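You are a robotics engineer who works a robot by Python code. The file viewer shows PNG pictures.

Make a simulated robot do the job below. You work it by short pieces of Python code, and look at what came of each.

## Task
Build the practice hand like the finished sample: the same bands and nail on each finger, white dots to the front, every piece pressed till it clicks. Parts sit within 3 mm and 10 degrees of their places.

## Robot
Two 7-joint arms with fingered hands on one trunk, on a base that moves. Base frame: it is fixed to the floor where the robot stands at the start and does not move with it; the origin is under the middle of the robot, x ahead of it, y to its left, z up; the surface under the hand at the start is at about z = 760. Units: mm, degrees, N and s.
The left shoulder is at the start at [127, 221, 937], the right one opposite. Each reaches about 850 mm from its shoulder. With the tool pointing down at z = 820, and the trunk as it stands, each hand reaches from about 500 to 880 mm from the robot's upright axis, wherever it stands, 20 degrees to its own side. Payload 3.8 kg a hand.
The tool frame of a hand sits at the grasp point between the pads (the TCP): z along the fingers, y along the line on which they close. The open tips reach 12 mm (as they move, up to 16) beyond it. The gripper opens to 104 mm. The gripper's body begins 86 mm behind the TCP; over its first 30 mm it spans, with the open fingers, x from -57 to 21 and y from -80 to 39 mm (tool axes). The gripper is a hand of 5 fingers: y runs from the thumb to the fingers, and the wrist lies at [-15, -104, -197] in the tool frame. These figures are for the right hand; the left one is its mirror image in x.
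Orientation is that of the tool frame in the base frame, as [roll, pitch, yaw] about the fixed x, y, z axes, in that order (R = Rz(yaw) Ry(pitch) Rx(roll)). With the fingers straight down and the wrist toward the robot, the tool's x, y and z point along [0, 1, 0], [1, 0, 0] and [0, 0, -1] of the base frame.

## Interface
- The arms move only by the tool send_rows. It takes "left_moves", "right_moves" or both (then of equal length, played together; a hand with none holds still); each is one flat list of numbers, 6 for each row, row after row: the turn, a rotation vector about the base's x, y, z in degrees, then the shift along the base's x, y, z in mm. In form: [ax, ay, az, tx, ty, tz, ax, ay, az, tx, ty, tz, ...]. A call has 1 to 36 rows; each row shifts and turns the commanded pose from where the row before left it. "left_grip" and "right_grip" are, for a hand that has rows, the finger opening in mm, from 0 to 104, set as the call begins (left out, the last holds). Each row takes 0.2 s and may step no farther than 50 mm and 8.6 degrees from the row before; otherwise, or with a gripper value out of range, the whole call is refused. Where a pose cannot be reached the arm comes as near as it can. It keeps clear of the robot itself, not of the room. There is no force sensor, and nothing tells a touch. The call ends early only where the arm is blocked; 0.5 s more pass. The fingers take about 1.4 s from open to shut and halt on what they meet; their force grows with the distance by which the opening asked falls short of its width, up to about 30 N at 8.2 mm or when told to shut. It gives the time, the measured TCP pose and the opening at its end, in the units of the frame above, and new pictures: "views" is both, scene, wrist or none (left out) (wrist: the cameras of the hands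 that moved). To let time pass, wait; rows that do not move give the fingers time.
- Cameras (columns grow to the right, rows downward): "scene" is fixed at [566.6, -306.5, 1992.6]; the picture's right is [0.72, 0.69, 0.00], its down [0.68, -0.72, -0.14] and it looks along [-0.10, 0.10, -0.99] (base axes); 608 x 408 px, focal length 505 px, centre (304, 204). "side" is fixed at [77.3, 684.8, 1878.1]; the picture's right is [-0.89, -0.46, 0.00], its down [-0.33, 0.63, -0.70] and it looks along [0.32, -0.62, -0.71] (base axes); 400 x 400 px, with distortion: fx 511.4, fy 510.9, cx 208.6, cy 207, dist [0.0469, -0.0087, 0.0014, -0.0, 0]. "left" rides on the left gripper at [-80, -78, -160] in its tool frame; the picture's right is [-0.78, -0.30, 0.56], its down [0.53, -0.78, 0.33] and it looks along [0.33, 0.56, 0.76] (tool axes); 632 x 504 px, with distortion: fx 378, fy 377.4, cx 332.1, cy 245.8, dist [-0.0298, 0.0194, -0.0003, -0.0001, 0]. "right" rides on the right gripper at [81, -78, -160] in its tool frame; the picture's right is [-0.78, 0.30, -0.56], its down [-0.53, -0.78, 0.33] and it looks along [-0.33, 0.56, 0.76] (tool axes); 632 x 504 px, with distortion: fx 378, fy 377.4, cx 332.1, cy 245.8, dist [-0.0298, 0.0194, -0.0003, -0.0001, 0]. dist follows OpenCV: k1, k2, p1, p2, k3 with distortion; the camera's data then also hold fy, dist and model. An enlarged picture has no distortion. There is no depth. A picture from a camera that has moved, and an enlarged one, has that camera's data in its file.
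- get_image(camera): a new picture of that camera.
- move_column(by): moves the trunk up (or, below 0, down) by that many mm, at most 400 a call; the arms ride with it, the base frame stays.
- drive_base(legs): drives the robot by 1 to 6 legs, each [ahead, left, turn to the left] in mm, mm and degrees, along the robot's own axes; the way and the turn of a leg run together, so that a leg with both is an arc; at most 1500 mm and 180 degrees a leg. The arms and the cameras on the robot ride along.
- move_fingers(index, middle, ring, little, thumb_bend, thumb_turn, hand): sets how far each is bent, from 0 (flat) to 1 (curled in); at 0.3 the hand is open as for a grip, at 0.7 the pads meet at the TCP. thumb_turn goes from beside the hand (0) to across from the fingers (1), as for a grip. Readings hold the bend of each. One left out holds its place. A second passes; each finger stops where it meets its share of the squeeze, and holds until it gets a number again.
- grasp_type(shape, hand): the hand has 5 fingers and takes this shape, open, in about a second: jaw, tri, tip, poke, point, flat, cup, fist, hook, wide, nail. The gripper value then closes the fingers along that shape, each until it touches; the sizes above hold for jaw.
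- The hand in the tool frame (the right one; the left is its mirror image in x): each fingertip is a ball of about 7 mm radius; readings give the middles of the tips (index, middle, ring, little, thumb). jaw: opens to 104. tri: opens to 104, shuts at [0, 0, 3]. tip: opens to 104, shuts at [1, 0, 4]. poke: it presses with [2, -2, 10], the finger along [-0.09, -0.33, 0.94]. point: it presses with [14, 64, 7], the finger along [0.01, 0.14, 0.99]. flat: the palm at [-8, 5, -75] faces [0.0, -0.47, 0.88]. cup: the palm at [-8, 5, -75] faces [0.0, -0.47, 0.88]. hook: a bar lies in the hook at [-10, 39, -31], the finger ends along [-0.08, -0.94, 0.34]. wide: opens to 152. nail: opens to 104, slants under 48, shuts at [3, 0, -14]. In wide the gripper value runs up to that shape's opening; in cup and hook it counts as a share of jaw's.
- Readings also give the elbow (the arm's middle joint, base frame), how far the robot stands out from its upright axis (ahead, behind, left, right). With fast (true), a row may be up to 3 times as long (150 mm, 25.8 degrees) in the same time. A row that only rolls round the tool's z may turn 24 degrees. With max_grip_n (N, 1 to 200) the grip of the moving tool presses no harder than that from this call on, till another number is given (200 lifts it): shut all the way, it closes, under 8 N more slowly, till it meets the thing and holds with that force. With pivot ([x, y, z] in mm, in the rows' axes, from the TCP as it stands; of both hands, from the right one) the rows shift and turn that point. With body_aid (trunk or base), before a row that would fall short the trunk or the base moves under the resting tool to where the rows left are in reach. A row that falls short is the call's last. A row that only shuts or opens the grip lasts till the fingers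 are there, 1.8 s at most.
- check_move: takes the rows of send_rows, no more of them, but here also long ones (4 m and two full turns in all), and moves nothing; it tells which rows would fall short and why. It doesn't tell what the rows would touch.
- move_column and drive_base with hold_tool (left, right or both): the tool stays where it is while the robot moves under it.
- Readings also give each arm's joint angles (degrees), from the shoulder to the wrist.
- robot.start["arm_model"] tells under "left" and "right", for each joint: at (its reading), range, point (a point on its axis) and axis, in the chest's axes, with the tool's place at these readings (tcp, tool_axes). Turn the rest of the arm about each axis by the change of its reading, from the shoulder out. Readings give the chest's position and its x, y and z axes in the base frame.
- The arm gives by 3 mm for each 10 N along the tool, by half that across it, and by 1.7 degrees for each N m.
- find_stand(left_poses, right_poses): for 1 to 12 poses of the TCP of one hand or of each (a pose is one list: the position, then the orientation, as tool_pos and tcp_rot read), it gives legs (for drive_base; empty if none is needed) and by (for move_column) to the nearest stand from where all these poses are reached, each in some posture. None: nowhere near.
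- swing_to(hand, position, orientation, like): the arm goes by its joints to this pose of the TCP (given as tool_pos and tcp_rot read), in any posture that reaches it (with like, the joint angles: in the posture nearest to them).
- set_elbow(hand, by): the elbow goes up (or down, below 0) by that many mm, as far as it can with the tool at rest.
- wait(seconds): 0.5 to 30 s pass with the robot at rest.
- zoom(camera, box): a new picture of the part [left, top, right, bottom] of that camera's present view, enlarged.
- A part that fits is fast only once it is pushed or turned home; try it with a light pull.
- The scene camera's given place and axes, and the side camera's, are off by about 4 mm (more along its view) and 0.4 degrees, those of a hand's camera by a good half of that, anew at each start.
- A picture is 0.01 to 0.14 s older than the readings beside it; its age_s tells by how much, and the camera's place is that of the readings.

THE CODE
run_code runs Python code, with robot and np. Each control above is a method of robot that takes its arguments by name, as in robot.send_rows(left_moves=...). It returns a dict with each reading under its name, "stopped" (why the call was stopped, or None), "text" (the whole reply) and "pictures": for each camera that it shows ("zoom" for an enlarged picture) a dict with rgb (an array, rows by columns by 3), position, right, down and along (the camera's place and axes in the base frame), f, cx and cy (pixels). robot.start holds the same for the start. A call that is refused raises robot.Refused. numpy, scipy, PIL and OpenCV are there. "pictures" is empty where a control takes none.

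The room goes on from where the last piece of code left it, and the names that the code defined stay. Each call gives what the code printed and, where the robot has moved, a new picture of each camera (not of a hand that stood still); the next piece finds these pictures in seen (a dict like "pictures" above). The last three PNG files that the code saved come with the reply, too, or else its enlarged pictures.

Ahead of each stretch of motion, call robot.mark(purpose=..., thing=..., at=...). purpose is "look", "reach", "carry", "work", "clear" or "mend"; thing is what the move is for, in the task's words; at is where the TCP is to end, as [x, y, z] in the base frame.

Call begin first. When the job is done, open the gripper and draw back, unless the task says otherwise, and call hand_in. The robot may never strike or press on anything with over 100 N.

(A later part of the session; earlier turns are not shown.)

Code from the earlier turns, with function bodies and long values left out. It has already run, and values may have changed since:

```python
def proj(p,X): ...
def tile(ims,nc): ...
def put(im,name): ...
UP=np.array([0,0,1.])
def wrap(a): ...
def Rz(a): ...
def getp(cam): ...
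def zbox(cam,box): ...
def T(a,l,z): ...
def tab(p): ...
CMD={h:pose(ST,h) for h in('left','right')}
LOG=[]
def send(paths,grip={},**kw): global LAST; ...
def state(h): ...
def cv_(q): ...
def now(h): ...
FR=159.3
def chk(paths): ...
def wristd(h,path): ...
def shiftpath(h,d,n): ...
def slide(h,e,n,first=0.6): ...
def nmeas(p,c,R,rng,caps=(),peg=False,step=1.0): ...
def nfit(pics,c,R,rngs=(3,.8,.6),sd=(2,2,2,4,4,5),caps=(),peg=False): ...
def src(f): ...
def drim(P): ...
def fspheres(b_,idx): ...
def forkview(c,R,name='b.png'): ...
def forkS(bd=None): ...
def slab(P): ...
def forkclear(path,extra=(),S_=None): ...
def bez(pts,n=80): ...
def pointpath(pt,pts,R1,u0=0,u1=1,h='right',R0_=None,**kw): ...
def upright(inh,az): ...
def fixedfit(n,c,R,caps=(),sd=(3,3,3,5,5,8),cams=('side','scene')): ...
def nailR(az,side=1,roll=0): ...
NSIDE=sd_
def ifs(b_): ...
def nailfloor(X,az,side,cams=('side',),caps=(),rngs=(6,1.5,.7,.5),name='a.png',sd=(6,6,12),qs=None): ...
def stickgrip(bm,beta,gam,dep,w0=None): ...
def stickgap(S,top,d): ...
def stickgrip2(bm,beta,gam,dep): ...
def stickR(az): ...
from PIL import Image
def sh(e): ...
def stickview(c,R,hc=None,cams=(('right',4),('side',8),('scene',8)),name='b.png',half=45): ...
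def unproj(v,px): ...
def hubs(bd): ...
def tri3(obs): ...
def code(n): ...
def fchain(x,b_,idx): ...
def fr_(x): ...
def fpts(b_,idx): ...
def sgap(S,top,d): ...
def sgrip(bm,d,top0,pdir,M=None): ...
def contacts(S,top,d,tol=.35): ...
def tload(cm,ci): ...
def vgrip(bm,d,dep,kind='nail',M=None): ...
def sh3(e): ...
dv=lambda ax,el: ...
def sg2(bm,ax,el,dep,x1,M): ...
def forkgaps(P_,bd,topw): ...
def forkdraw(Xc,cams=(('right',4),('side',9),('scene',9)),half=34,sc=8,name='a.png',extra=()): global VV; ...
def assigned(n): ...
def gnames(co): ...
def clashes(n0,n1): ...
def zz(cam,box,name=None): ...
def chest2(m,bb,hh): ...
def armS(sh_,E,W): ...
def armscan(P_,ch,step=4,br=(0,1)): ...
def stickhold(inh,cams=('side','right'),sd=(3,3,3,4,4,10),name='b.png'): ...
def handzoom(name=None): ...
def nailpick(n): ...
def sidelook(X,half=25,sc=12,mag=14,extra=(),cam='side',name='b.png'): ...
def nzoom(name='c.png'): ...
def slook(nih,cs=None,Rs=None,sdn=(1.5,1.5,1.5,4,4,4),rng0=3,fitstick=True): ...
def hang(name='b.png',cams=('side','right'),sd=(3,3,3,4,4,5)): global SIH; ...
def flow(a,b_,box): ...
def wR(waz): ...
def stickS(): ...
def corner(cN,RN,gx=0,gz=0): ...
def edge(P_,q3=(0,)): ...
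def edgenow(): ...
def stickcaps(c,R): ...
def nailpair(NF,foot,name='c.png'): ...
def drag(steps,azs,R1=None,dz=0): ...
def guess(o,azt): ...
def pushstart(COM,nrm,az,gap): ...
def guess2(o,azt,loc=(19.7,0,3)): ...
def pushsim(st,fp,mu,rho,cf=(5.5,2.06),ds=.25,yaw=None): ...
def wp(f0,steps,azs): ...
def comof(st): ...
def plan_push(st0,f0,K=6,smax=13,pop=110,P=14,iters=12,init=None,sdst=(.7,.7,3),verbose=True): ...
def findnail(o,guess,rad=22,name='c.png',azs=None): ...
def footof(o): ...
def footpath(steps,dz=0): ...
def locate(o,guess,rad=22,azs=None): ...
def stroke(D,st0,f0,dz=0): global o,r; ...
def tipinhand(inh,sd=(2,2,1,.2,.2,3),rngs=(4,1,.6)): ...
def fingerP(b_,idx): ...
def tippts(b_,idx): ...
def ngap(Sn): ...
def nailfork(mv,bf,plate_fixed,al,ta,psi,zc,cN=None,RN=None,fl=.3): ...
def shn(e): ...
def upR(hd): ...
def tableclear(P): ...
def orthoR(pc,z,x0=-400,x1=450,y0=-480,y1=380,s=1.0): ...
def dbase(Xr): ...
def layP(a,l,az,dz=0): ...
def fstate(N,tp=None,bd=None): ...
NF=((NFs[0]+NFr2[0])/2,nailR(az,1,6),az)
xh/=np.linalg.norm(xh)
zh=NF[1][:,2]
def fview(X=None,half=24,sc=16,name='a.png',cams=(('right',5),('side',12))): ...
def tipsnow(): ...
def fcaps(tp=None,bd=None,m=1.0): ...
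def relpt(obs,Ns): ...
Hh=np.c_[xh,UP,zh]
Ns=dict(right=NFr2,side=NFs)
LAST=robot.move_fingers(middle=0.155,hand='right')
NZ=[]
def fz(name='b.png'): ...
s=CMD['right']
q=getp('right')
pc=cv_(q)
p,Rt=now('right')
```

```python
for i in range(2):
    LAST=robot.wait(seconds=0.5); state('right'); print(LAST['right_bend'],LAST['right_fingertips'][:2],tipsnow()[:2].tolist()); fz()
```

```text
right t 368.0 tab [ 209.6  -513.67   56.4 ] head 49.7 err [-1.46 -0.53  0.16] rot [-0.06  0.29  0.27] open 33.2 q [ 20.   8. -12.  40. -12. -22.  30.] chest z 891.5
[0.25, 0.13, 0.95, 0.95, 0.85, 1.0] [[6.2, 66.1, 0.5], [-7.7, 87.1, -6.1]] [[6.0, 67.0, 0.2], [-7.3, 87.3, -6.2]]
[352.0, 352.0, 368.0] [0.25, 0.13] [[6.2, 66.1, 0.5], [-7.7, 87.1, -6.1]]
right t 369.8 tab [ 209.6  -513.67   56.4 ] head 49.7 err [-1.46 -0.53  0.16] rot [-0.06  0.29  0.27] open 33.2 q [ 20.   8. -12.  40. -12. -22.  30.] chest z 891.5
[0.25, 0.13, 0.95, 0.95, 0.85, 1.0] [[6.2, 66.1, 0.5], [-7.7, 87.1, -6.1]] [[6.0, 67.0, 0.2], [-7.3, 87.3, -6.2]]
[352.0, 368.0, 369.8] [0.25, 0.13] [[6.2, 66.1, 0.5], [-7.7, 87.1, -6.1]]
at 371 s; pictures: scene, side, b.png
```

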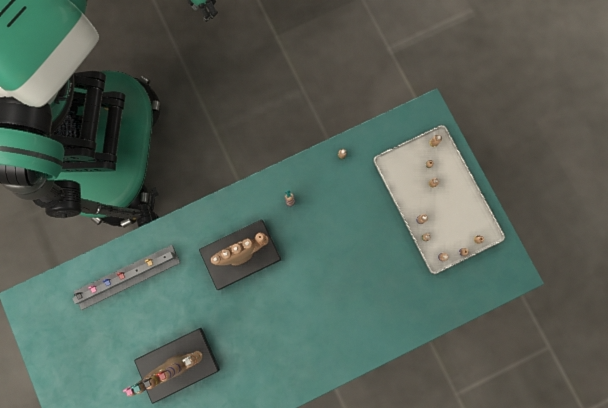

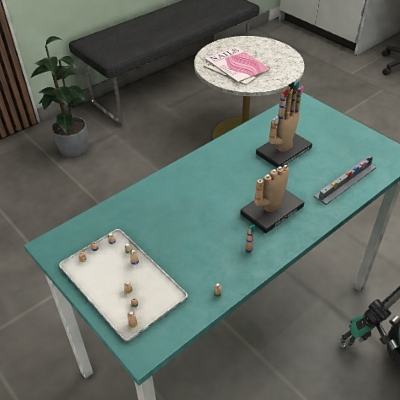

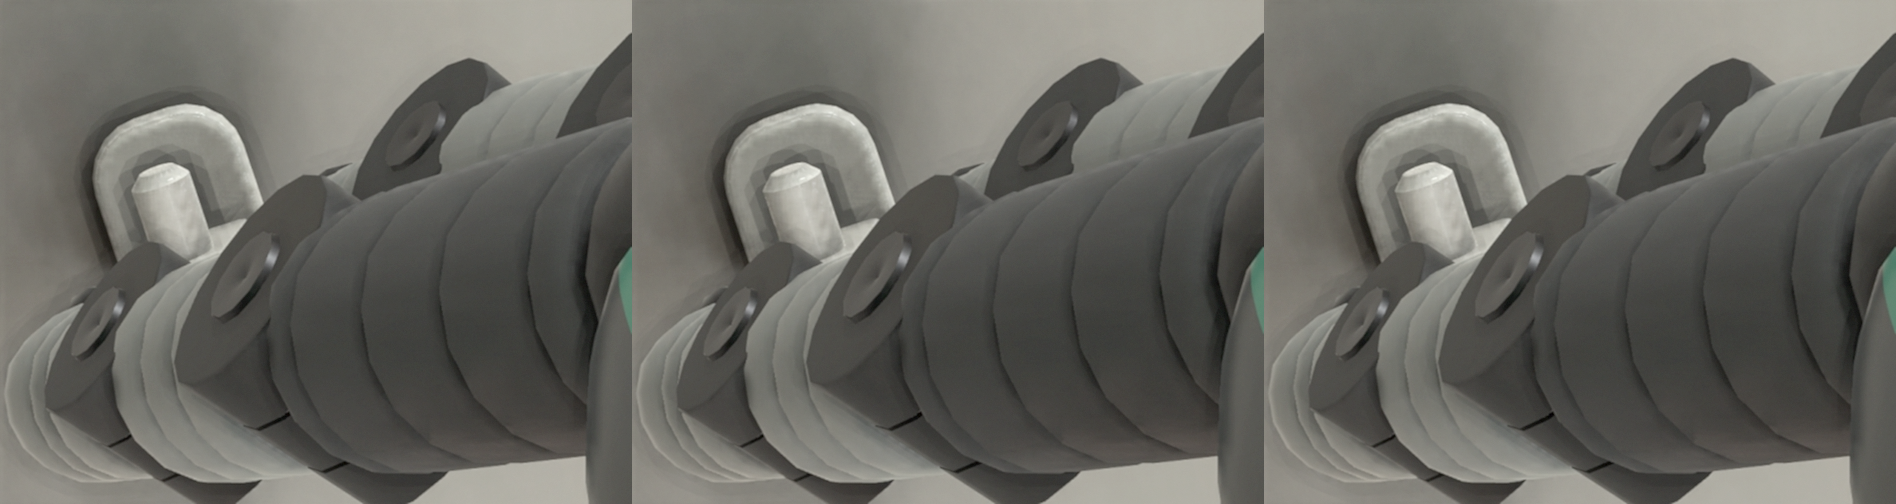

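```python
robot.mark(purpose='mend',thing='white nail (tip it back on its side for the pinch)',at=[float(x) for x in CMD['right'][0]-xh*9])
path=shiftpath('right',-xh*9,4); assert chk({'right':path}); r=send({'right':path}); print(LAST['right_bend'],LAST['right_fingertips'][:2]); fview(X=NF[0]+UP*6-xh*4,half=30,sc=13)
```

```text
right t 372.5 tab [ 202.13 -515.96   56.4 ] head 49.7 err [-0.33 -0.2   0.16] rot [-0.06  0.29  0.27] open 33.2 q [ 19.   8. -12.  40. -14. -22.  31.] chest z 891.5
[0.25, 0.13, 0.95, 0.95, 0.85, 1.0] [[7.0, 65.0, 0.0], [-7.7, 87.1, -6.1]]
at 373 s; pictures: scene, right, side, a.png
```

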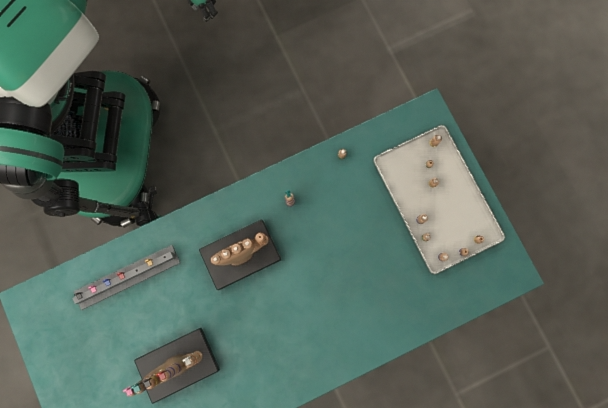

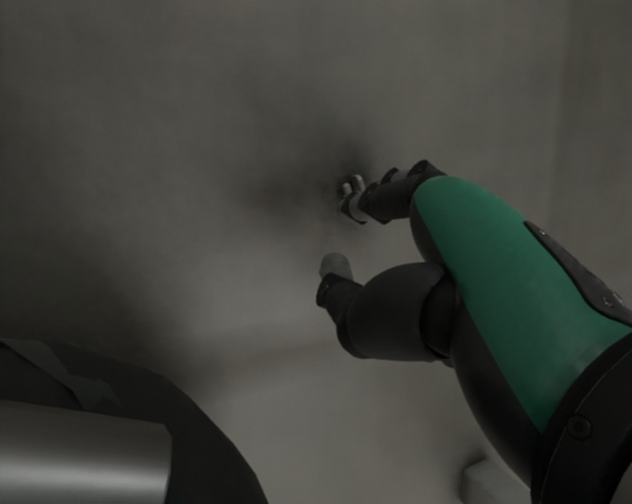

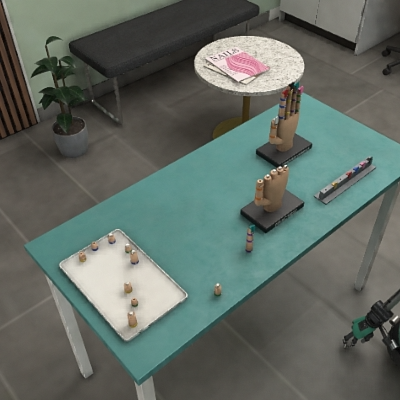

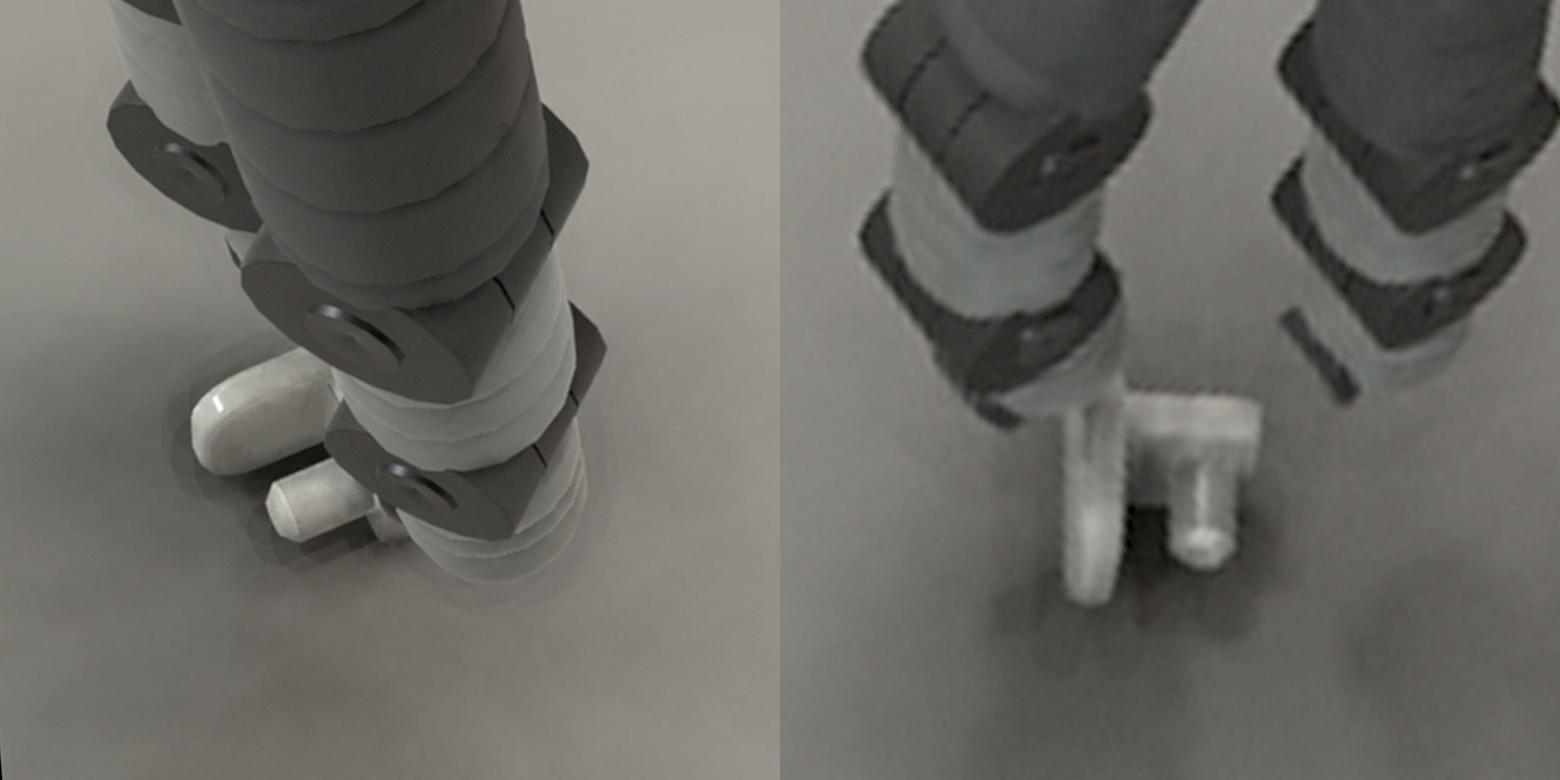

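```python
LAST=robot.move_fingers(index=0.25,middle=0.07,hand='right'); print(LAST['right_bend'],LAST['right_fingertips'][:2],tipsnow()[:2].tolist())
X0=NF[0]-xh*6-zh*3
NFs=nailfloor(X0,NF[2]-4,NSIDE,cams=('side',),caps=fcaps(m=0.5),rngs=(5,2.5,1.2,.7,.5),name='e.png',sd=(5,5,6))
NFr2=nailfloor(NFs[0],NFs[2],NSIDE,cams=('right',),caps=fcaps(m=2),rngs=(2.5,1.2,.7,.5),name='d.png',sd=(3,3,1))
fstate(NFs); fstate(NFr2)
```

```text
[0.25, 0.07, 0.95, 0.95, 0.85, 1.0] [[7.0, 65.0, 0.0], [-11.2, 96.1, -10.7]] [[6.6, 64.7, 0.2], [-10.6, 96.0, -10.3]]
nail [ 245.38 -459.97    5.75] long axis az (table) -72.9 plate toward [0.95 0.29 0.1 ]
nail [ 245.1  -459.91    5.75] long axis az (table) -69.6 plate toward [0.93 0.35 0.1 ]
   index ball in nail axes [-10.6  18.1   3.3] height 22.6 gap 7.0 at [-4.1  5.4  0. ] part 20.0
   middle ball in nail axes [24.5 14.7 -2.9] height 22.9 gap 9.8 at [ 9.8  6.6 -2.9] part 2.0
   index ball in nail axes [-10.5  18.1   2.7] height 22.6 gap 6.9 at [-4.1  5.4  0. ] part 20.0
   middle ball in nail axes [24.9 14.6 -1.5] height 22.9 gap 10.1 at [ 9.8  6.6 -1.5] part 2.0
at 373 s; pictures: scene, side, e.png, d.png
```

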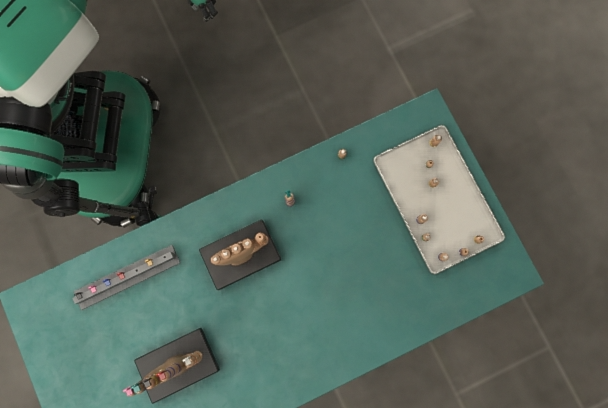

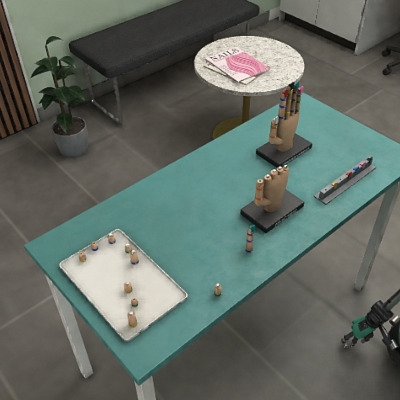

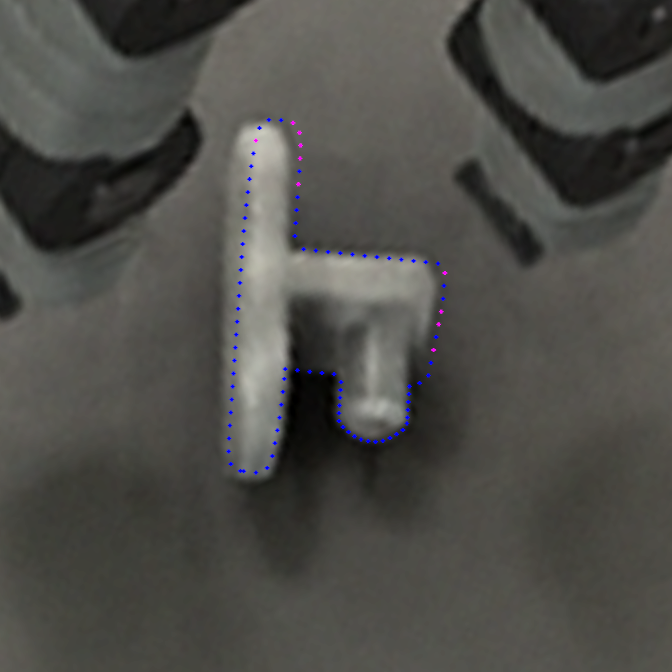

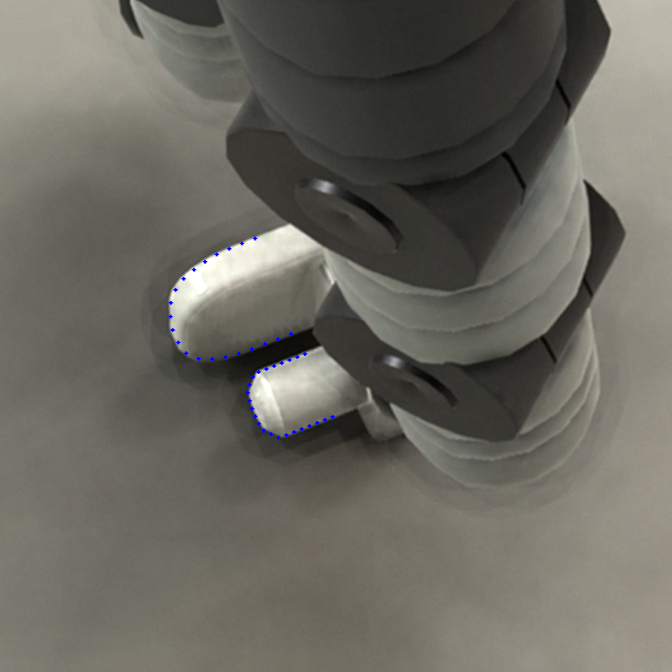

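```python
NFs=nailfloor(NFs[0]+xh*.6,NFr2[2]+.5,NSIDE,cams=('side',),caps=fcaps(m=0.5),rngs=(1.5,1.2,.7,.5),name='e.png',sd=(3,3,4))
good=[x for x in LOG if x[0]=='right' and abs(x[1]-349.5)<.06][0]; print(tab(good[2][0]),tab(good[3][0]))
N0=T(253.4,-461.0,5.75); daz=wrap(NFs[2]-FR+180)+73.4; print('daz',daz)
NF=NFs; xh=NF[1][:,0]*[1,1,0]; xh/=np.linalg.norm(xh); zh=NF[1][:,2]; Hh=np.c_[xh,UP,zh]
# same command relative to the nail as before; the arm came from +z then (1.4 mm backlash), so allow for half of it
e=(NF[0]+Rz(daz)@(good[2][0]-N0)-xh*1.6+zh*0.3,Rz(daz)@good[2][1]); print('shift',Hh.T@(e[0]-CMD['right'][0]))
path=slide('right',e,4,first=.5); print(wristd('right',path)); assert chk({'right':path})
robot.mark(purpose='mend',thing='white nail on the floor (reach to pinch it)',at=[float(x) for x in e[0]])
r=send({'right':path}); fstate(NF); fview()
```

```text
nail [ 245.99 -459.92    5.75] long axis az (table) -69.5 plate toward [0.93 0.35 0.1 ]
[ 211.06 -513.14   44.24] [ 210.68 -514.55   44.  ]
daz 3.874557781270795
shift [  3.25 -12.     1.09]
[607.5  610.58 613.54 616.49]
right t 374.5 tab [ 205.34 -517.1    43.7 ] head 53.3 err [-0.54 -1.45 -0.54] rot [-0.17  0.34 -0.02] open 33.1 q [ 24.   7. -13.  31. -16. -17.  30.] chest z 891.5
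   index ball in nail axes [-10.2   6.8   1.1] height 11.4 gap -0.7 at [-4.1  5.4  1.1] part 2.0
   middle ball in nail axes [24.8  3.4 -5.4] height 11.7 gap 7.6 at [ 9.8  6.6 -5.5] part 1.71
at 375 s; pictures: scene, right, side, e.png, a.png
```

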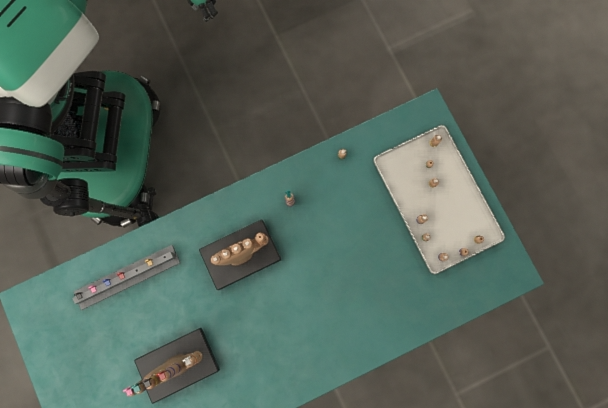

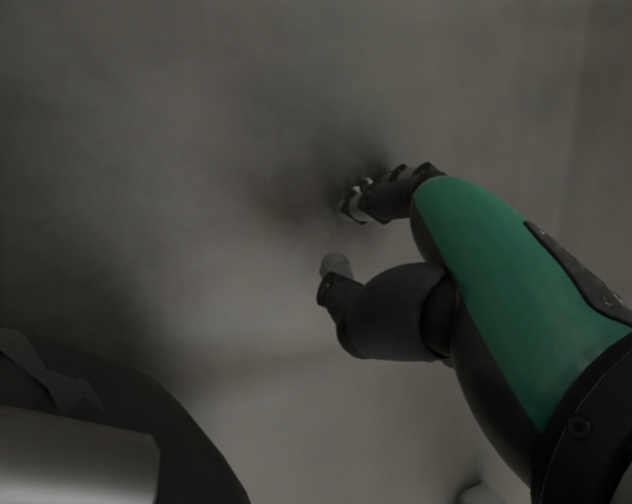

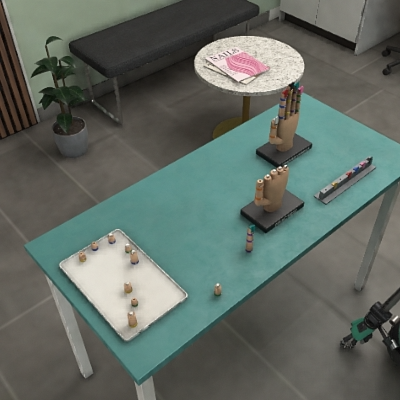

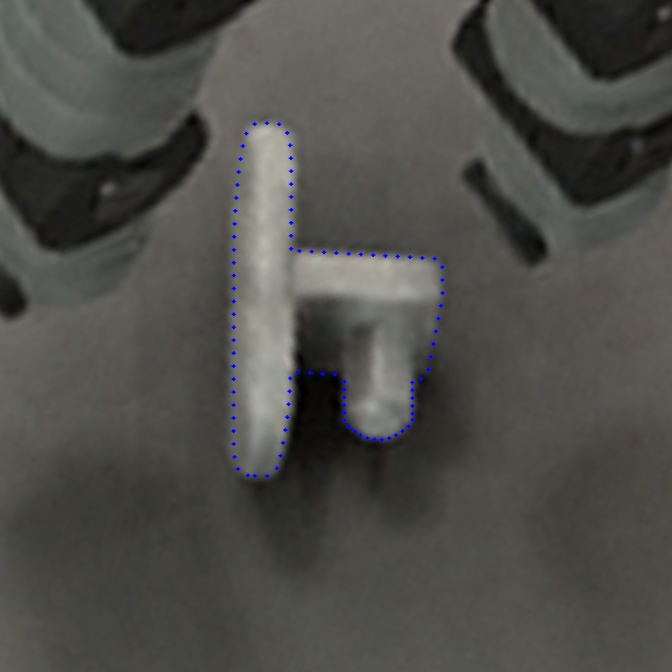

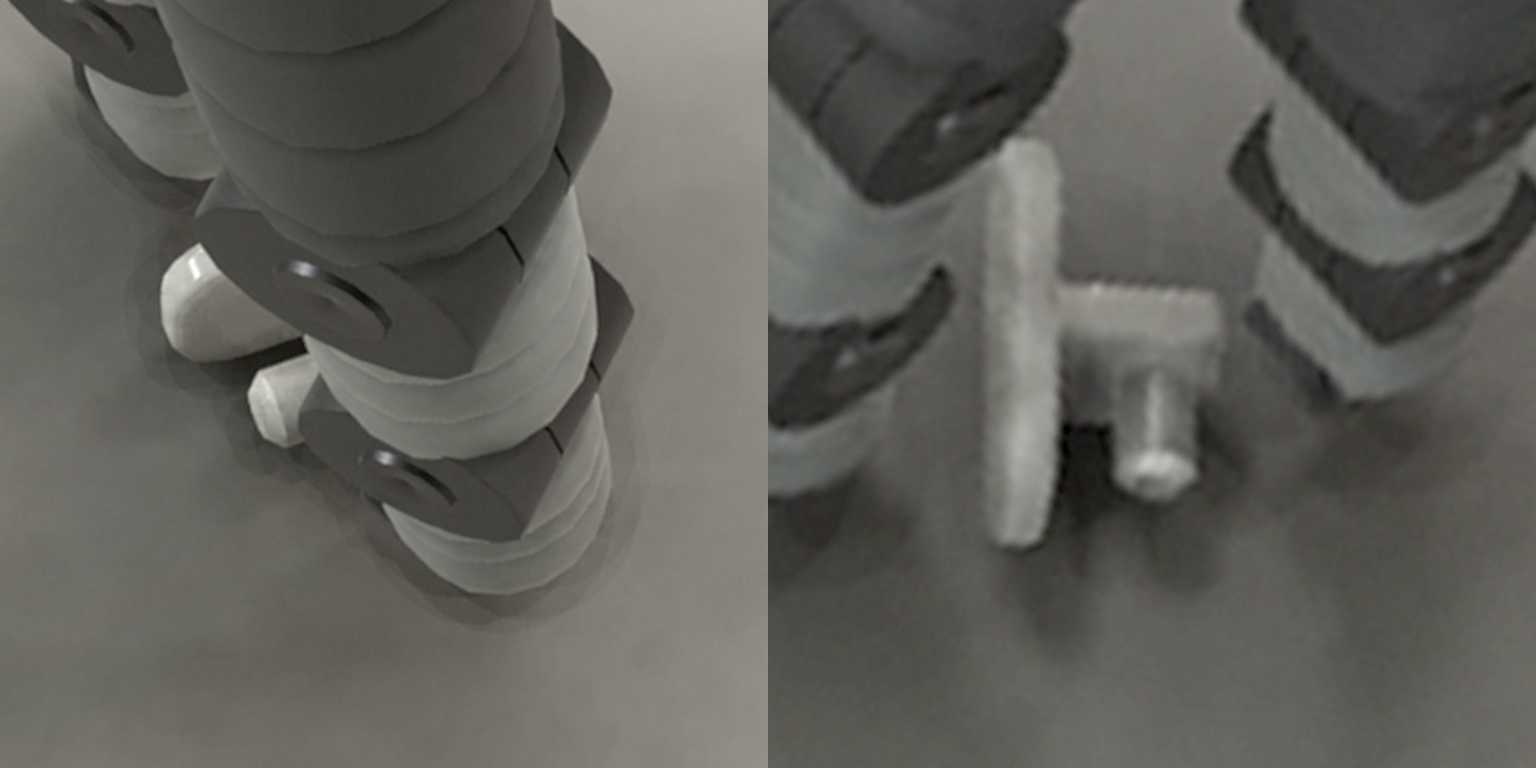

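```python
FV=[]
def step(x):
    global LAST
    LAST=robot.move_fingers(middle=x,hand='right'); print(x,LAST['clock'],LAST['right_bend'][:2],LAST['right_fingertips'][:2],tipsnow()[:2].tolist()); state('right'); look2()
def look2(X=None,half=18,sc=17):
    fview(X=(NF[0]+xh*2+UP*3) if X is None else X,half=half,sc=sc); im=np.array(Image.open('a.png')); w=im.shape[1]//2; FV.append(np.r_[im[:,w:],im[:,:w]]); put(tile(FV[-3:],3),'a.png')
look2(); step(.132)
```

```text
0.132 375.4 [0.25, 0.13] [[7.0, 65.0, 0.0], [-11.1, 88.2, -5.0]] [[6.0, 65.4, 0.5], [-11.5, 88.4, -4.4]]
right t 375.4 tab [ 204.62 -515.77   44.9 ] head 53.4 err [-1.26 -0.12  0.66] rot [-0.08  0.28  0.09] open 33.1 q [ 24.   7. -13.  30. -16. -17.  31.] chest z 891.5
at 375 s; pictures: scene, side, a.png
```

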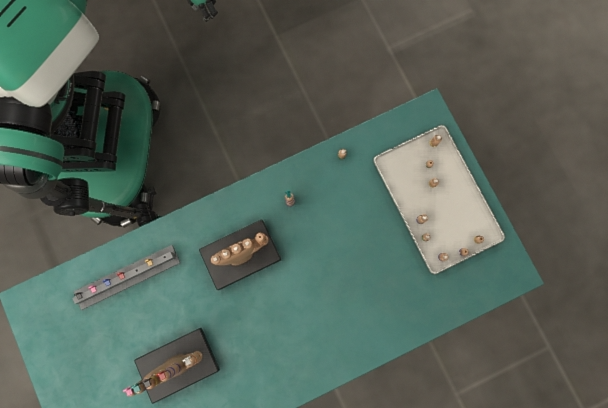

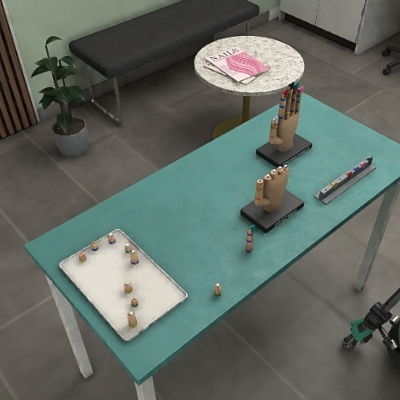

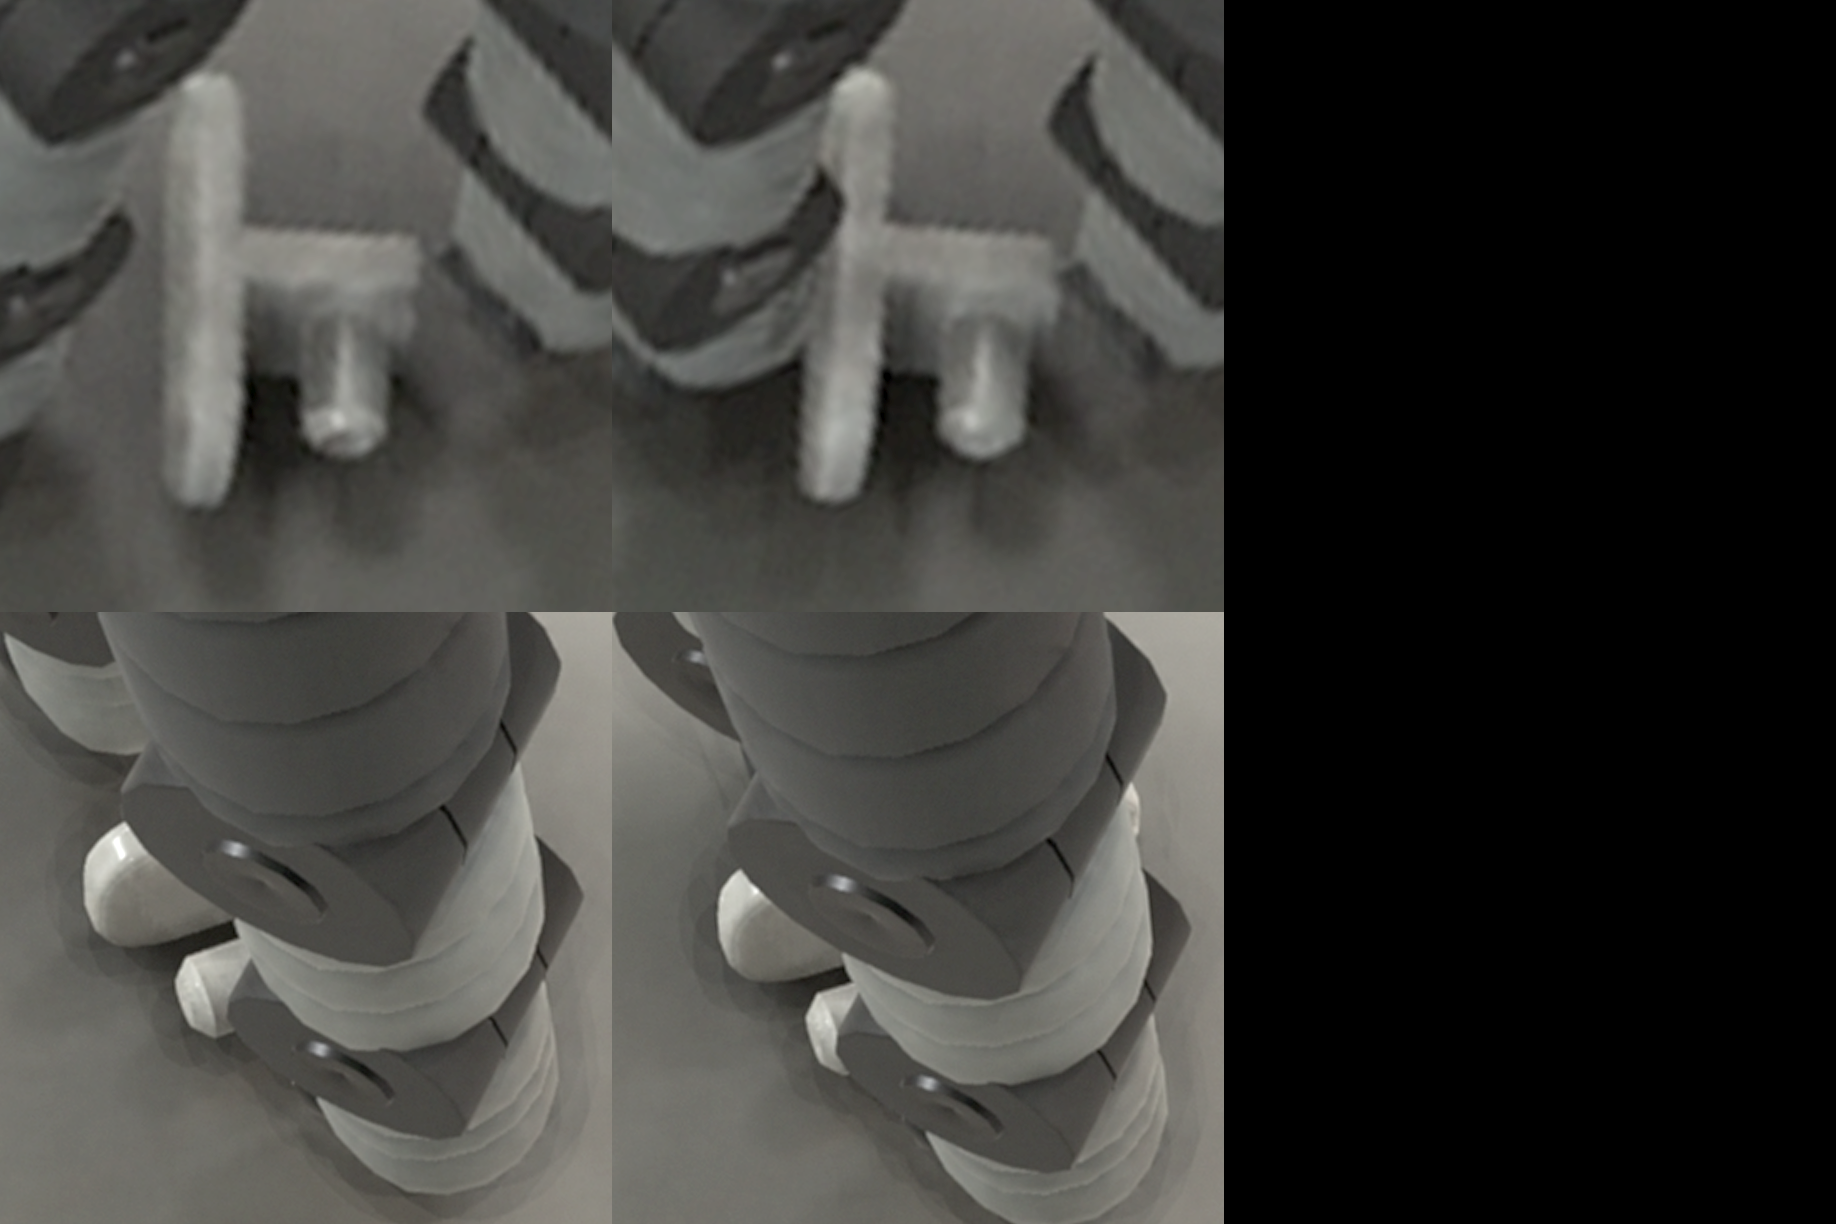

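```python
step(.138)
```

```text
0.138 376.3 [0.25, 0.13] [[7.0, 65.0, 0.0], [-11.1, 88.2, -5.0]] [[6.3, 65.4, 0.5], [-11.2, 88.4, -4.4]]
right t 376.3 tab [ 204.78 -515.92   44.9 ] head 53.4 err [-1.09 -0.27  0.66] rot [-0.08  0.28  0.09] open 33.1 q [ 24.   7. -13.  30. -16. -17.  31.] chest z 891.5
at 376 s; pictures: scene, side, a.png
```

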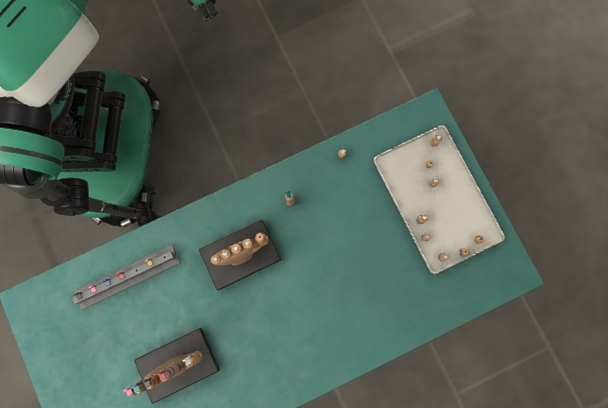

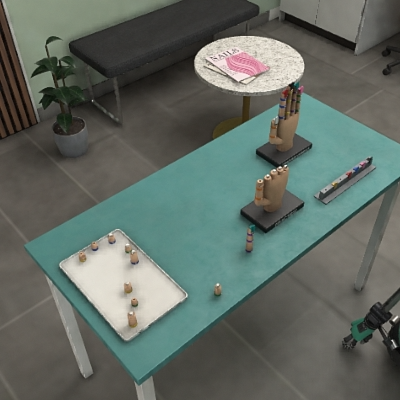

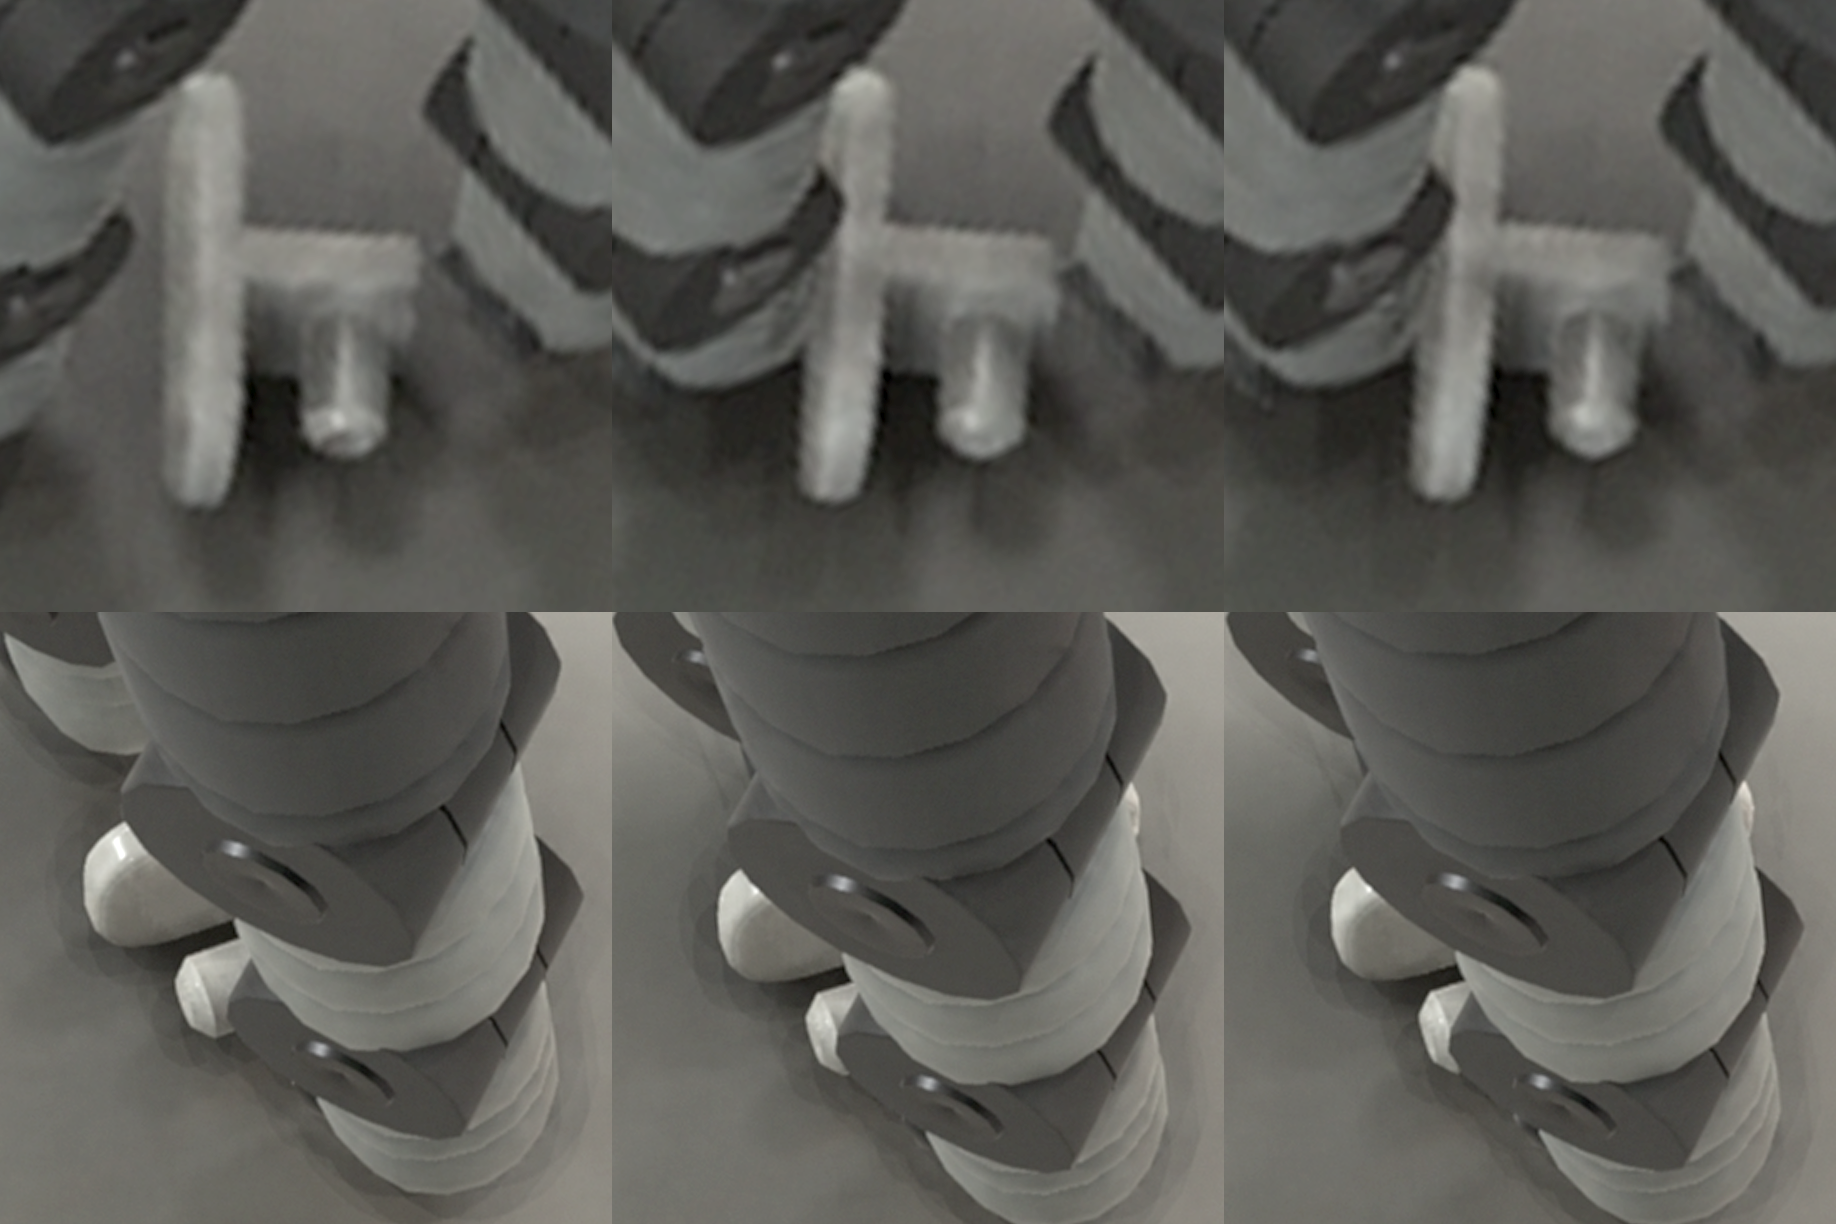

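```python
r=send({'right':shiftpath('right',UP*2,2)}); print(LAST['right_bend'][:2],LAST['right_fingertips'][:2],tipsnow()[:2].tolist()); look2()
```

```text
right t 377.1 tab [ 204.77 -516.46   46.4 ] head 53.4 err [-1.1  -0.81  0.16] rot [-0.08  0.28  0.09] open 33.1 q [ 24.   7. -13.  32. -15. -18.  30.] chest z 891.5
[0.25, 0.13] [[7.0, 65.0, 0.0], [-11.1, 88.2, -5.0]] [[6.5, 65.6, -0.2], [-11.0, 88.6, -5.1]]
at 377 s; pictures: scene, side, a.png
```

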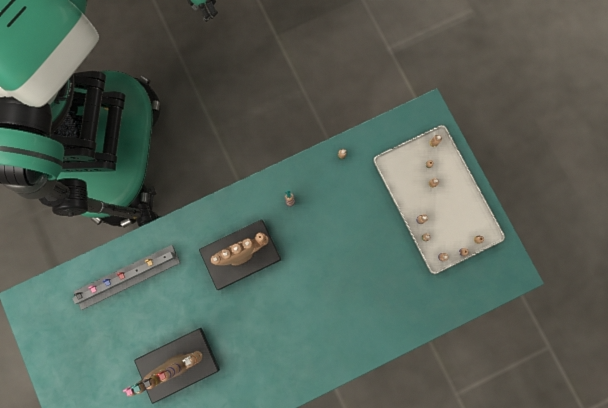

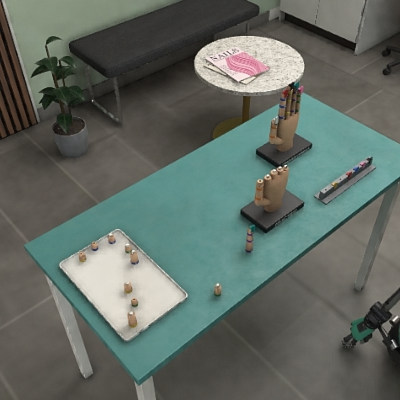

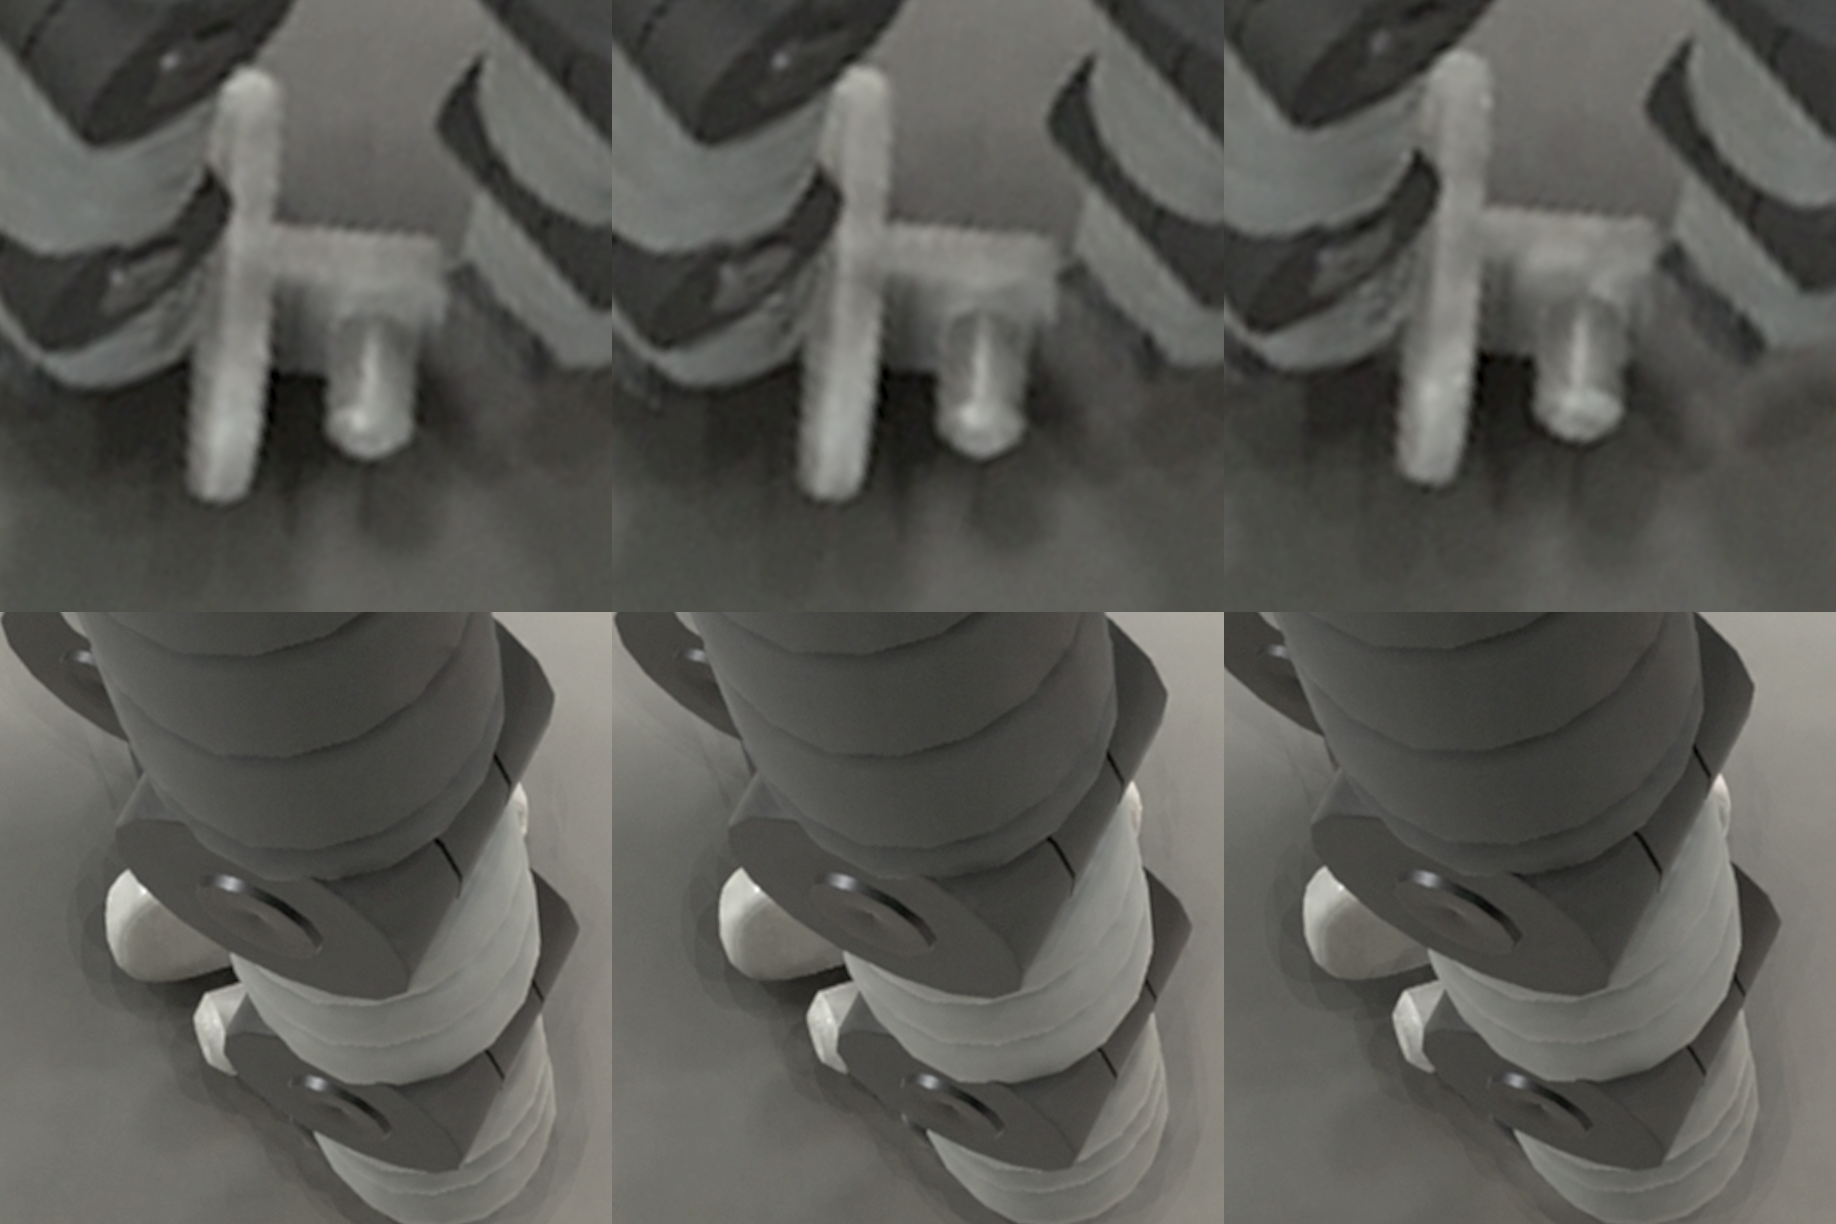

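```python
NZ=[]; fz()
robot.mark(purpose='mend',thing='white nail (lift it from the floor)',at=[float(x) for x in CMD['right'][0]+UP*8])
s=CMD['right']; r=send({'right':[(s[0]+UP*z,s[1]) for z in(2,5,8)]}); fz(); look2(NF[0]+xh*2+UP*11)
LAST=robot.wait(seconds=4); fz(); look2(NF[0]+xh*2+UP*11)
```

```text
[377.1] [0.25, 0.13] [[7.0, 65.0, 0.0], [-11.1, 88.2, -5.0]]
right t 378.0 tab [ 205.58 -514.34   52.8 ] head 53.4 err [-0.3   1.31 -1.44] rot [-0.08  0.28  0.09] open 33.1 q [ 20.   8. -13.  39. -13. -21.  28.] chest z 891.5
[377.1, 378.0] [0.25, 0.13] [[7.0, 65.0, 0.0], [-11.1, 88.2, -5.0]]
[377.1, 378.0, 382.1] [0.25, 0.13] [[7.0, 65.0, 0.0], [-11.1, 88.2, -5.0]]
at 382 s; pictures: scene, right, side, b.png, a.png
```

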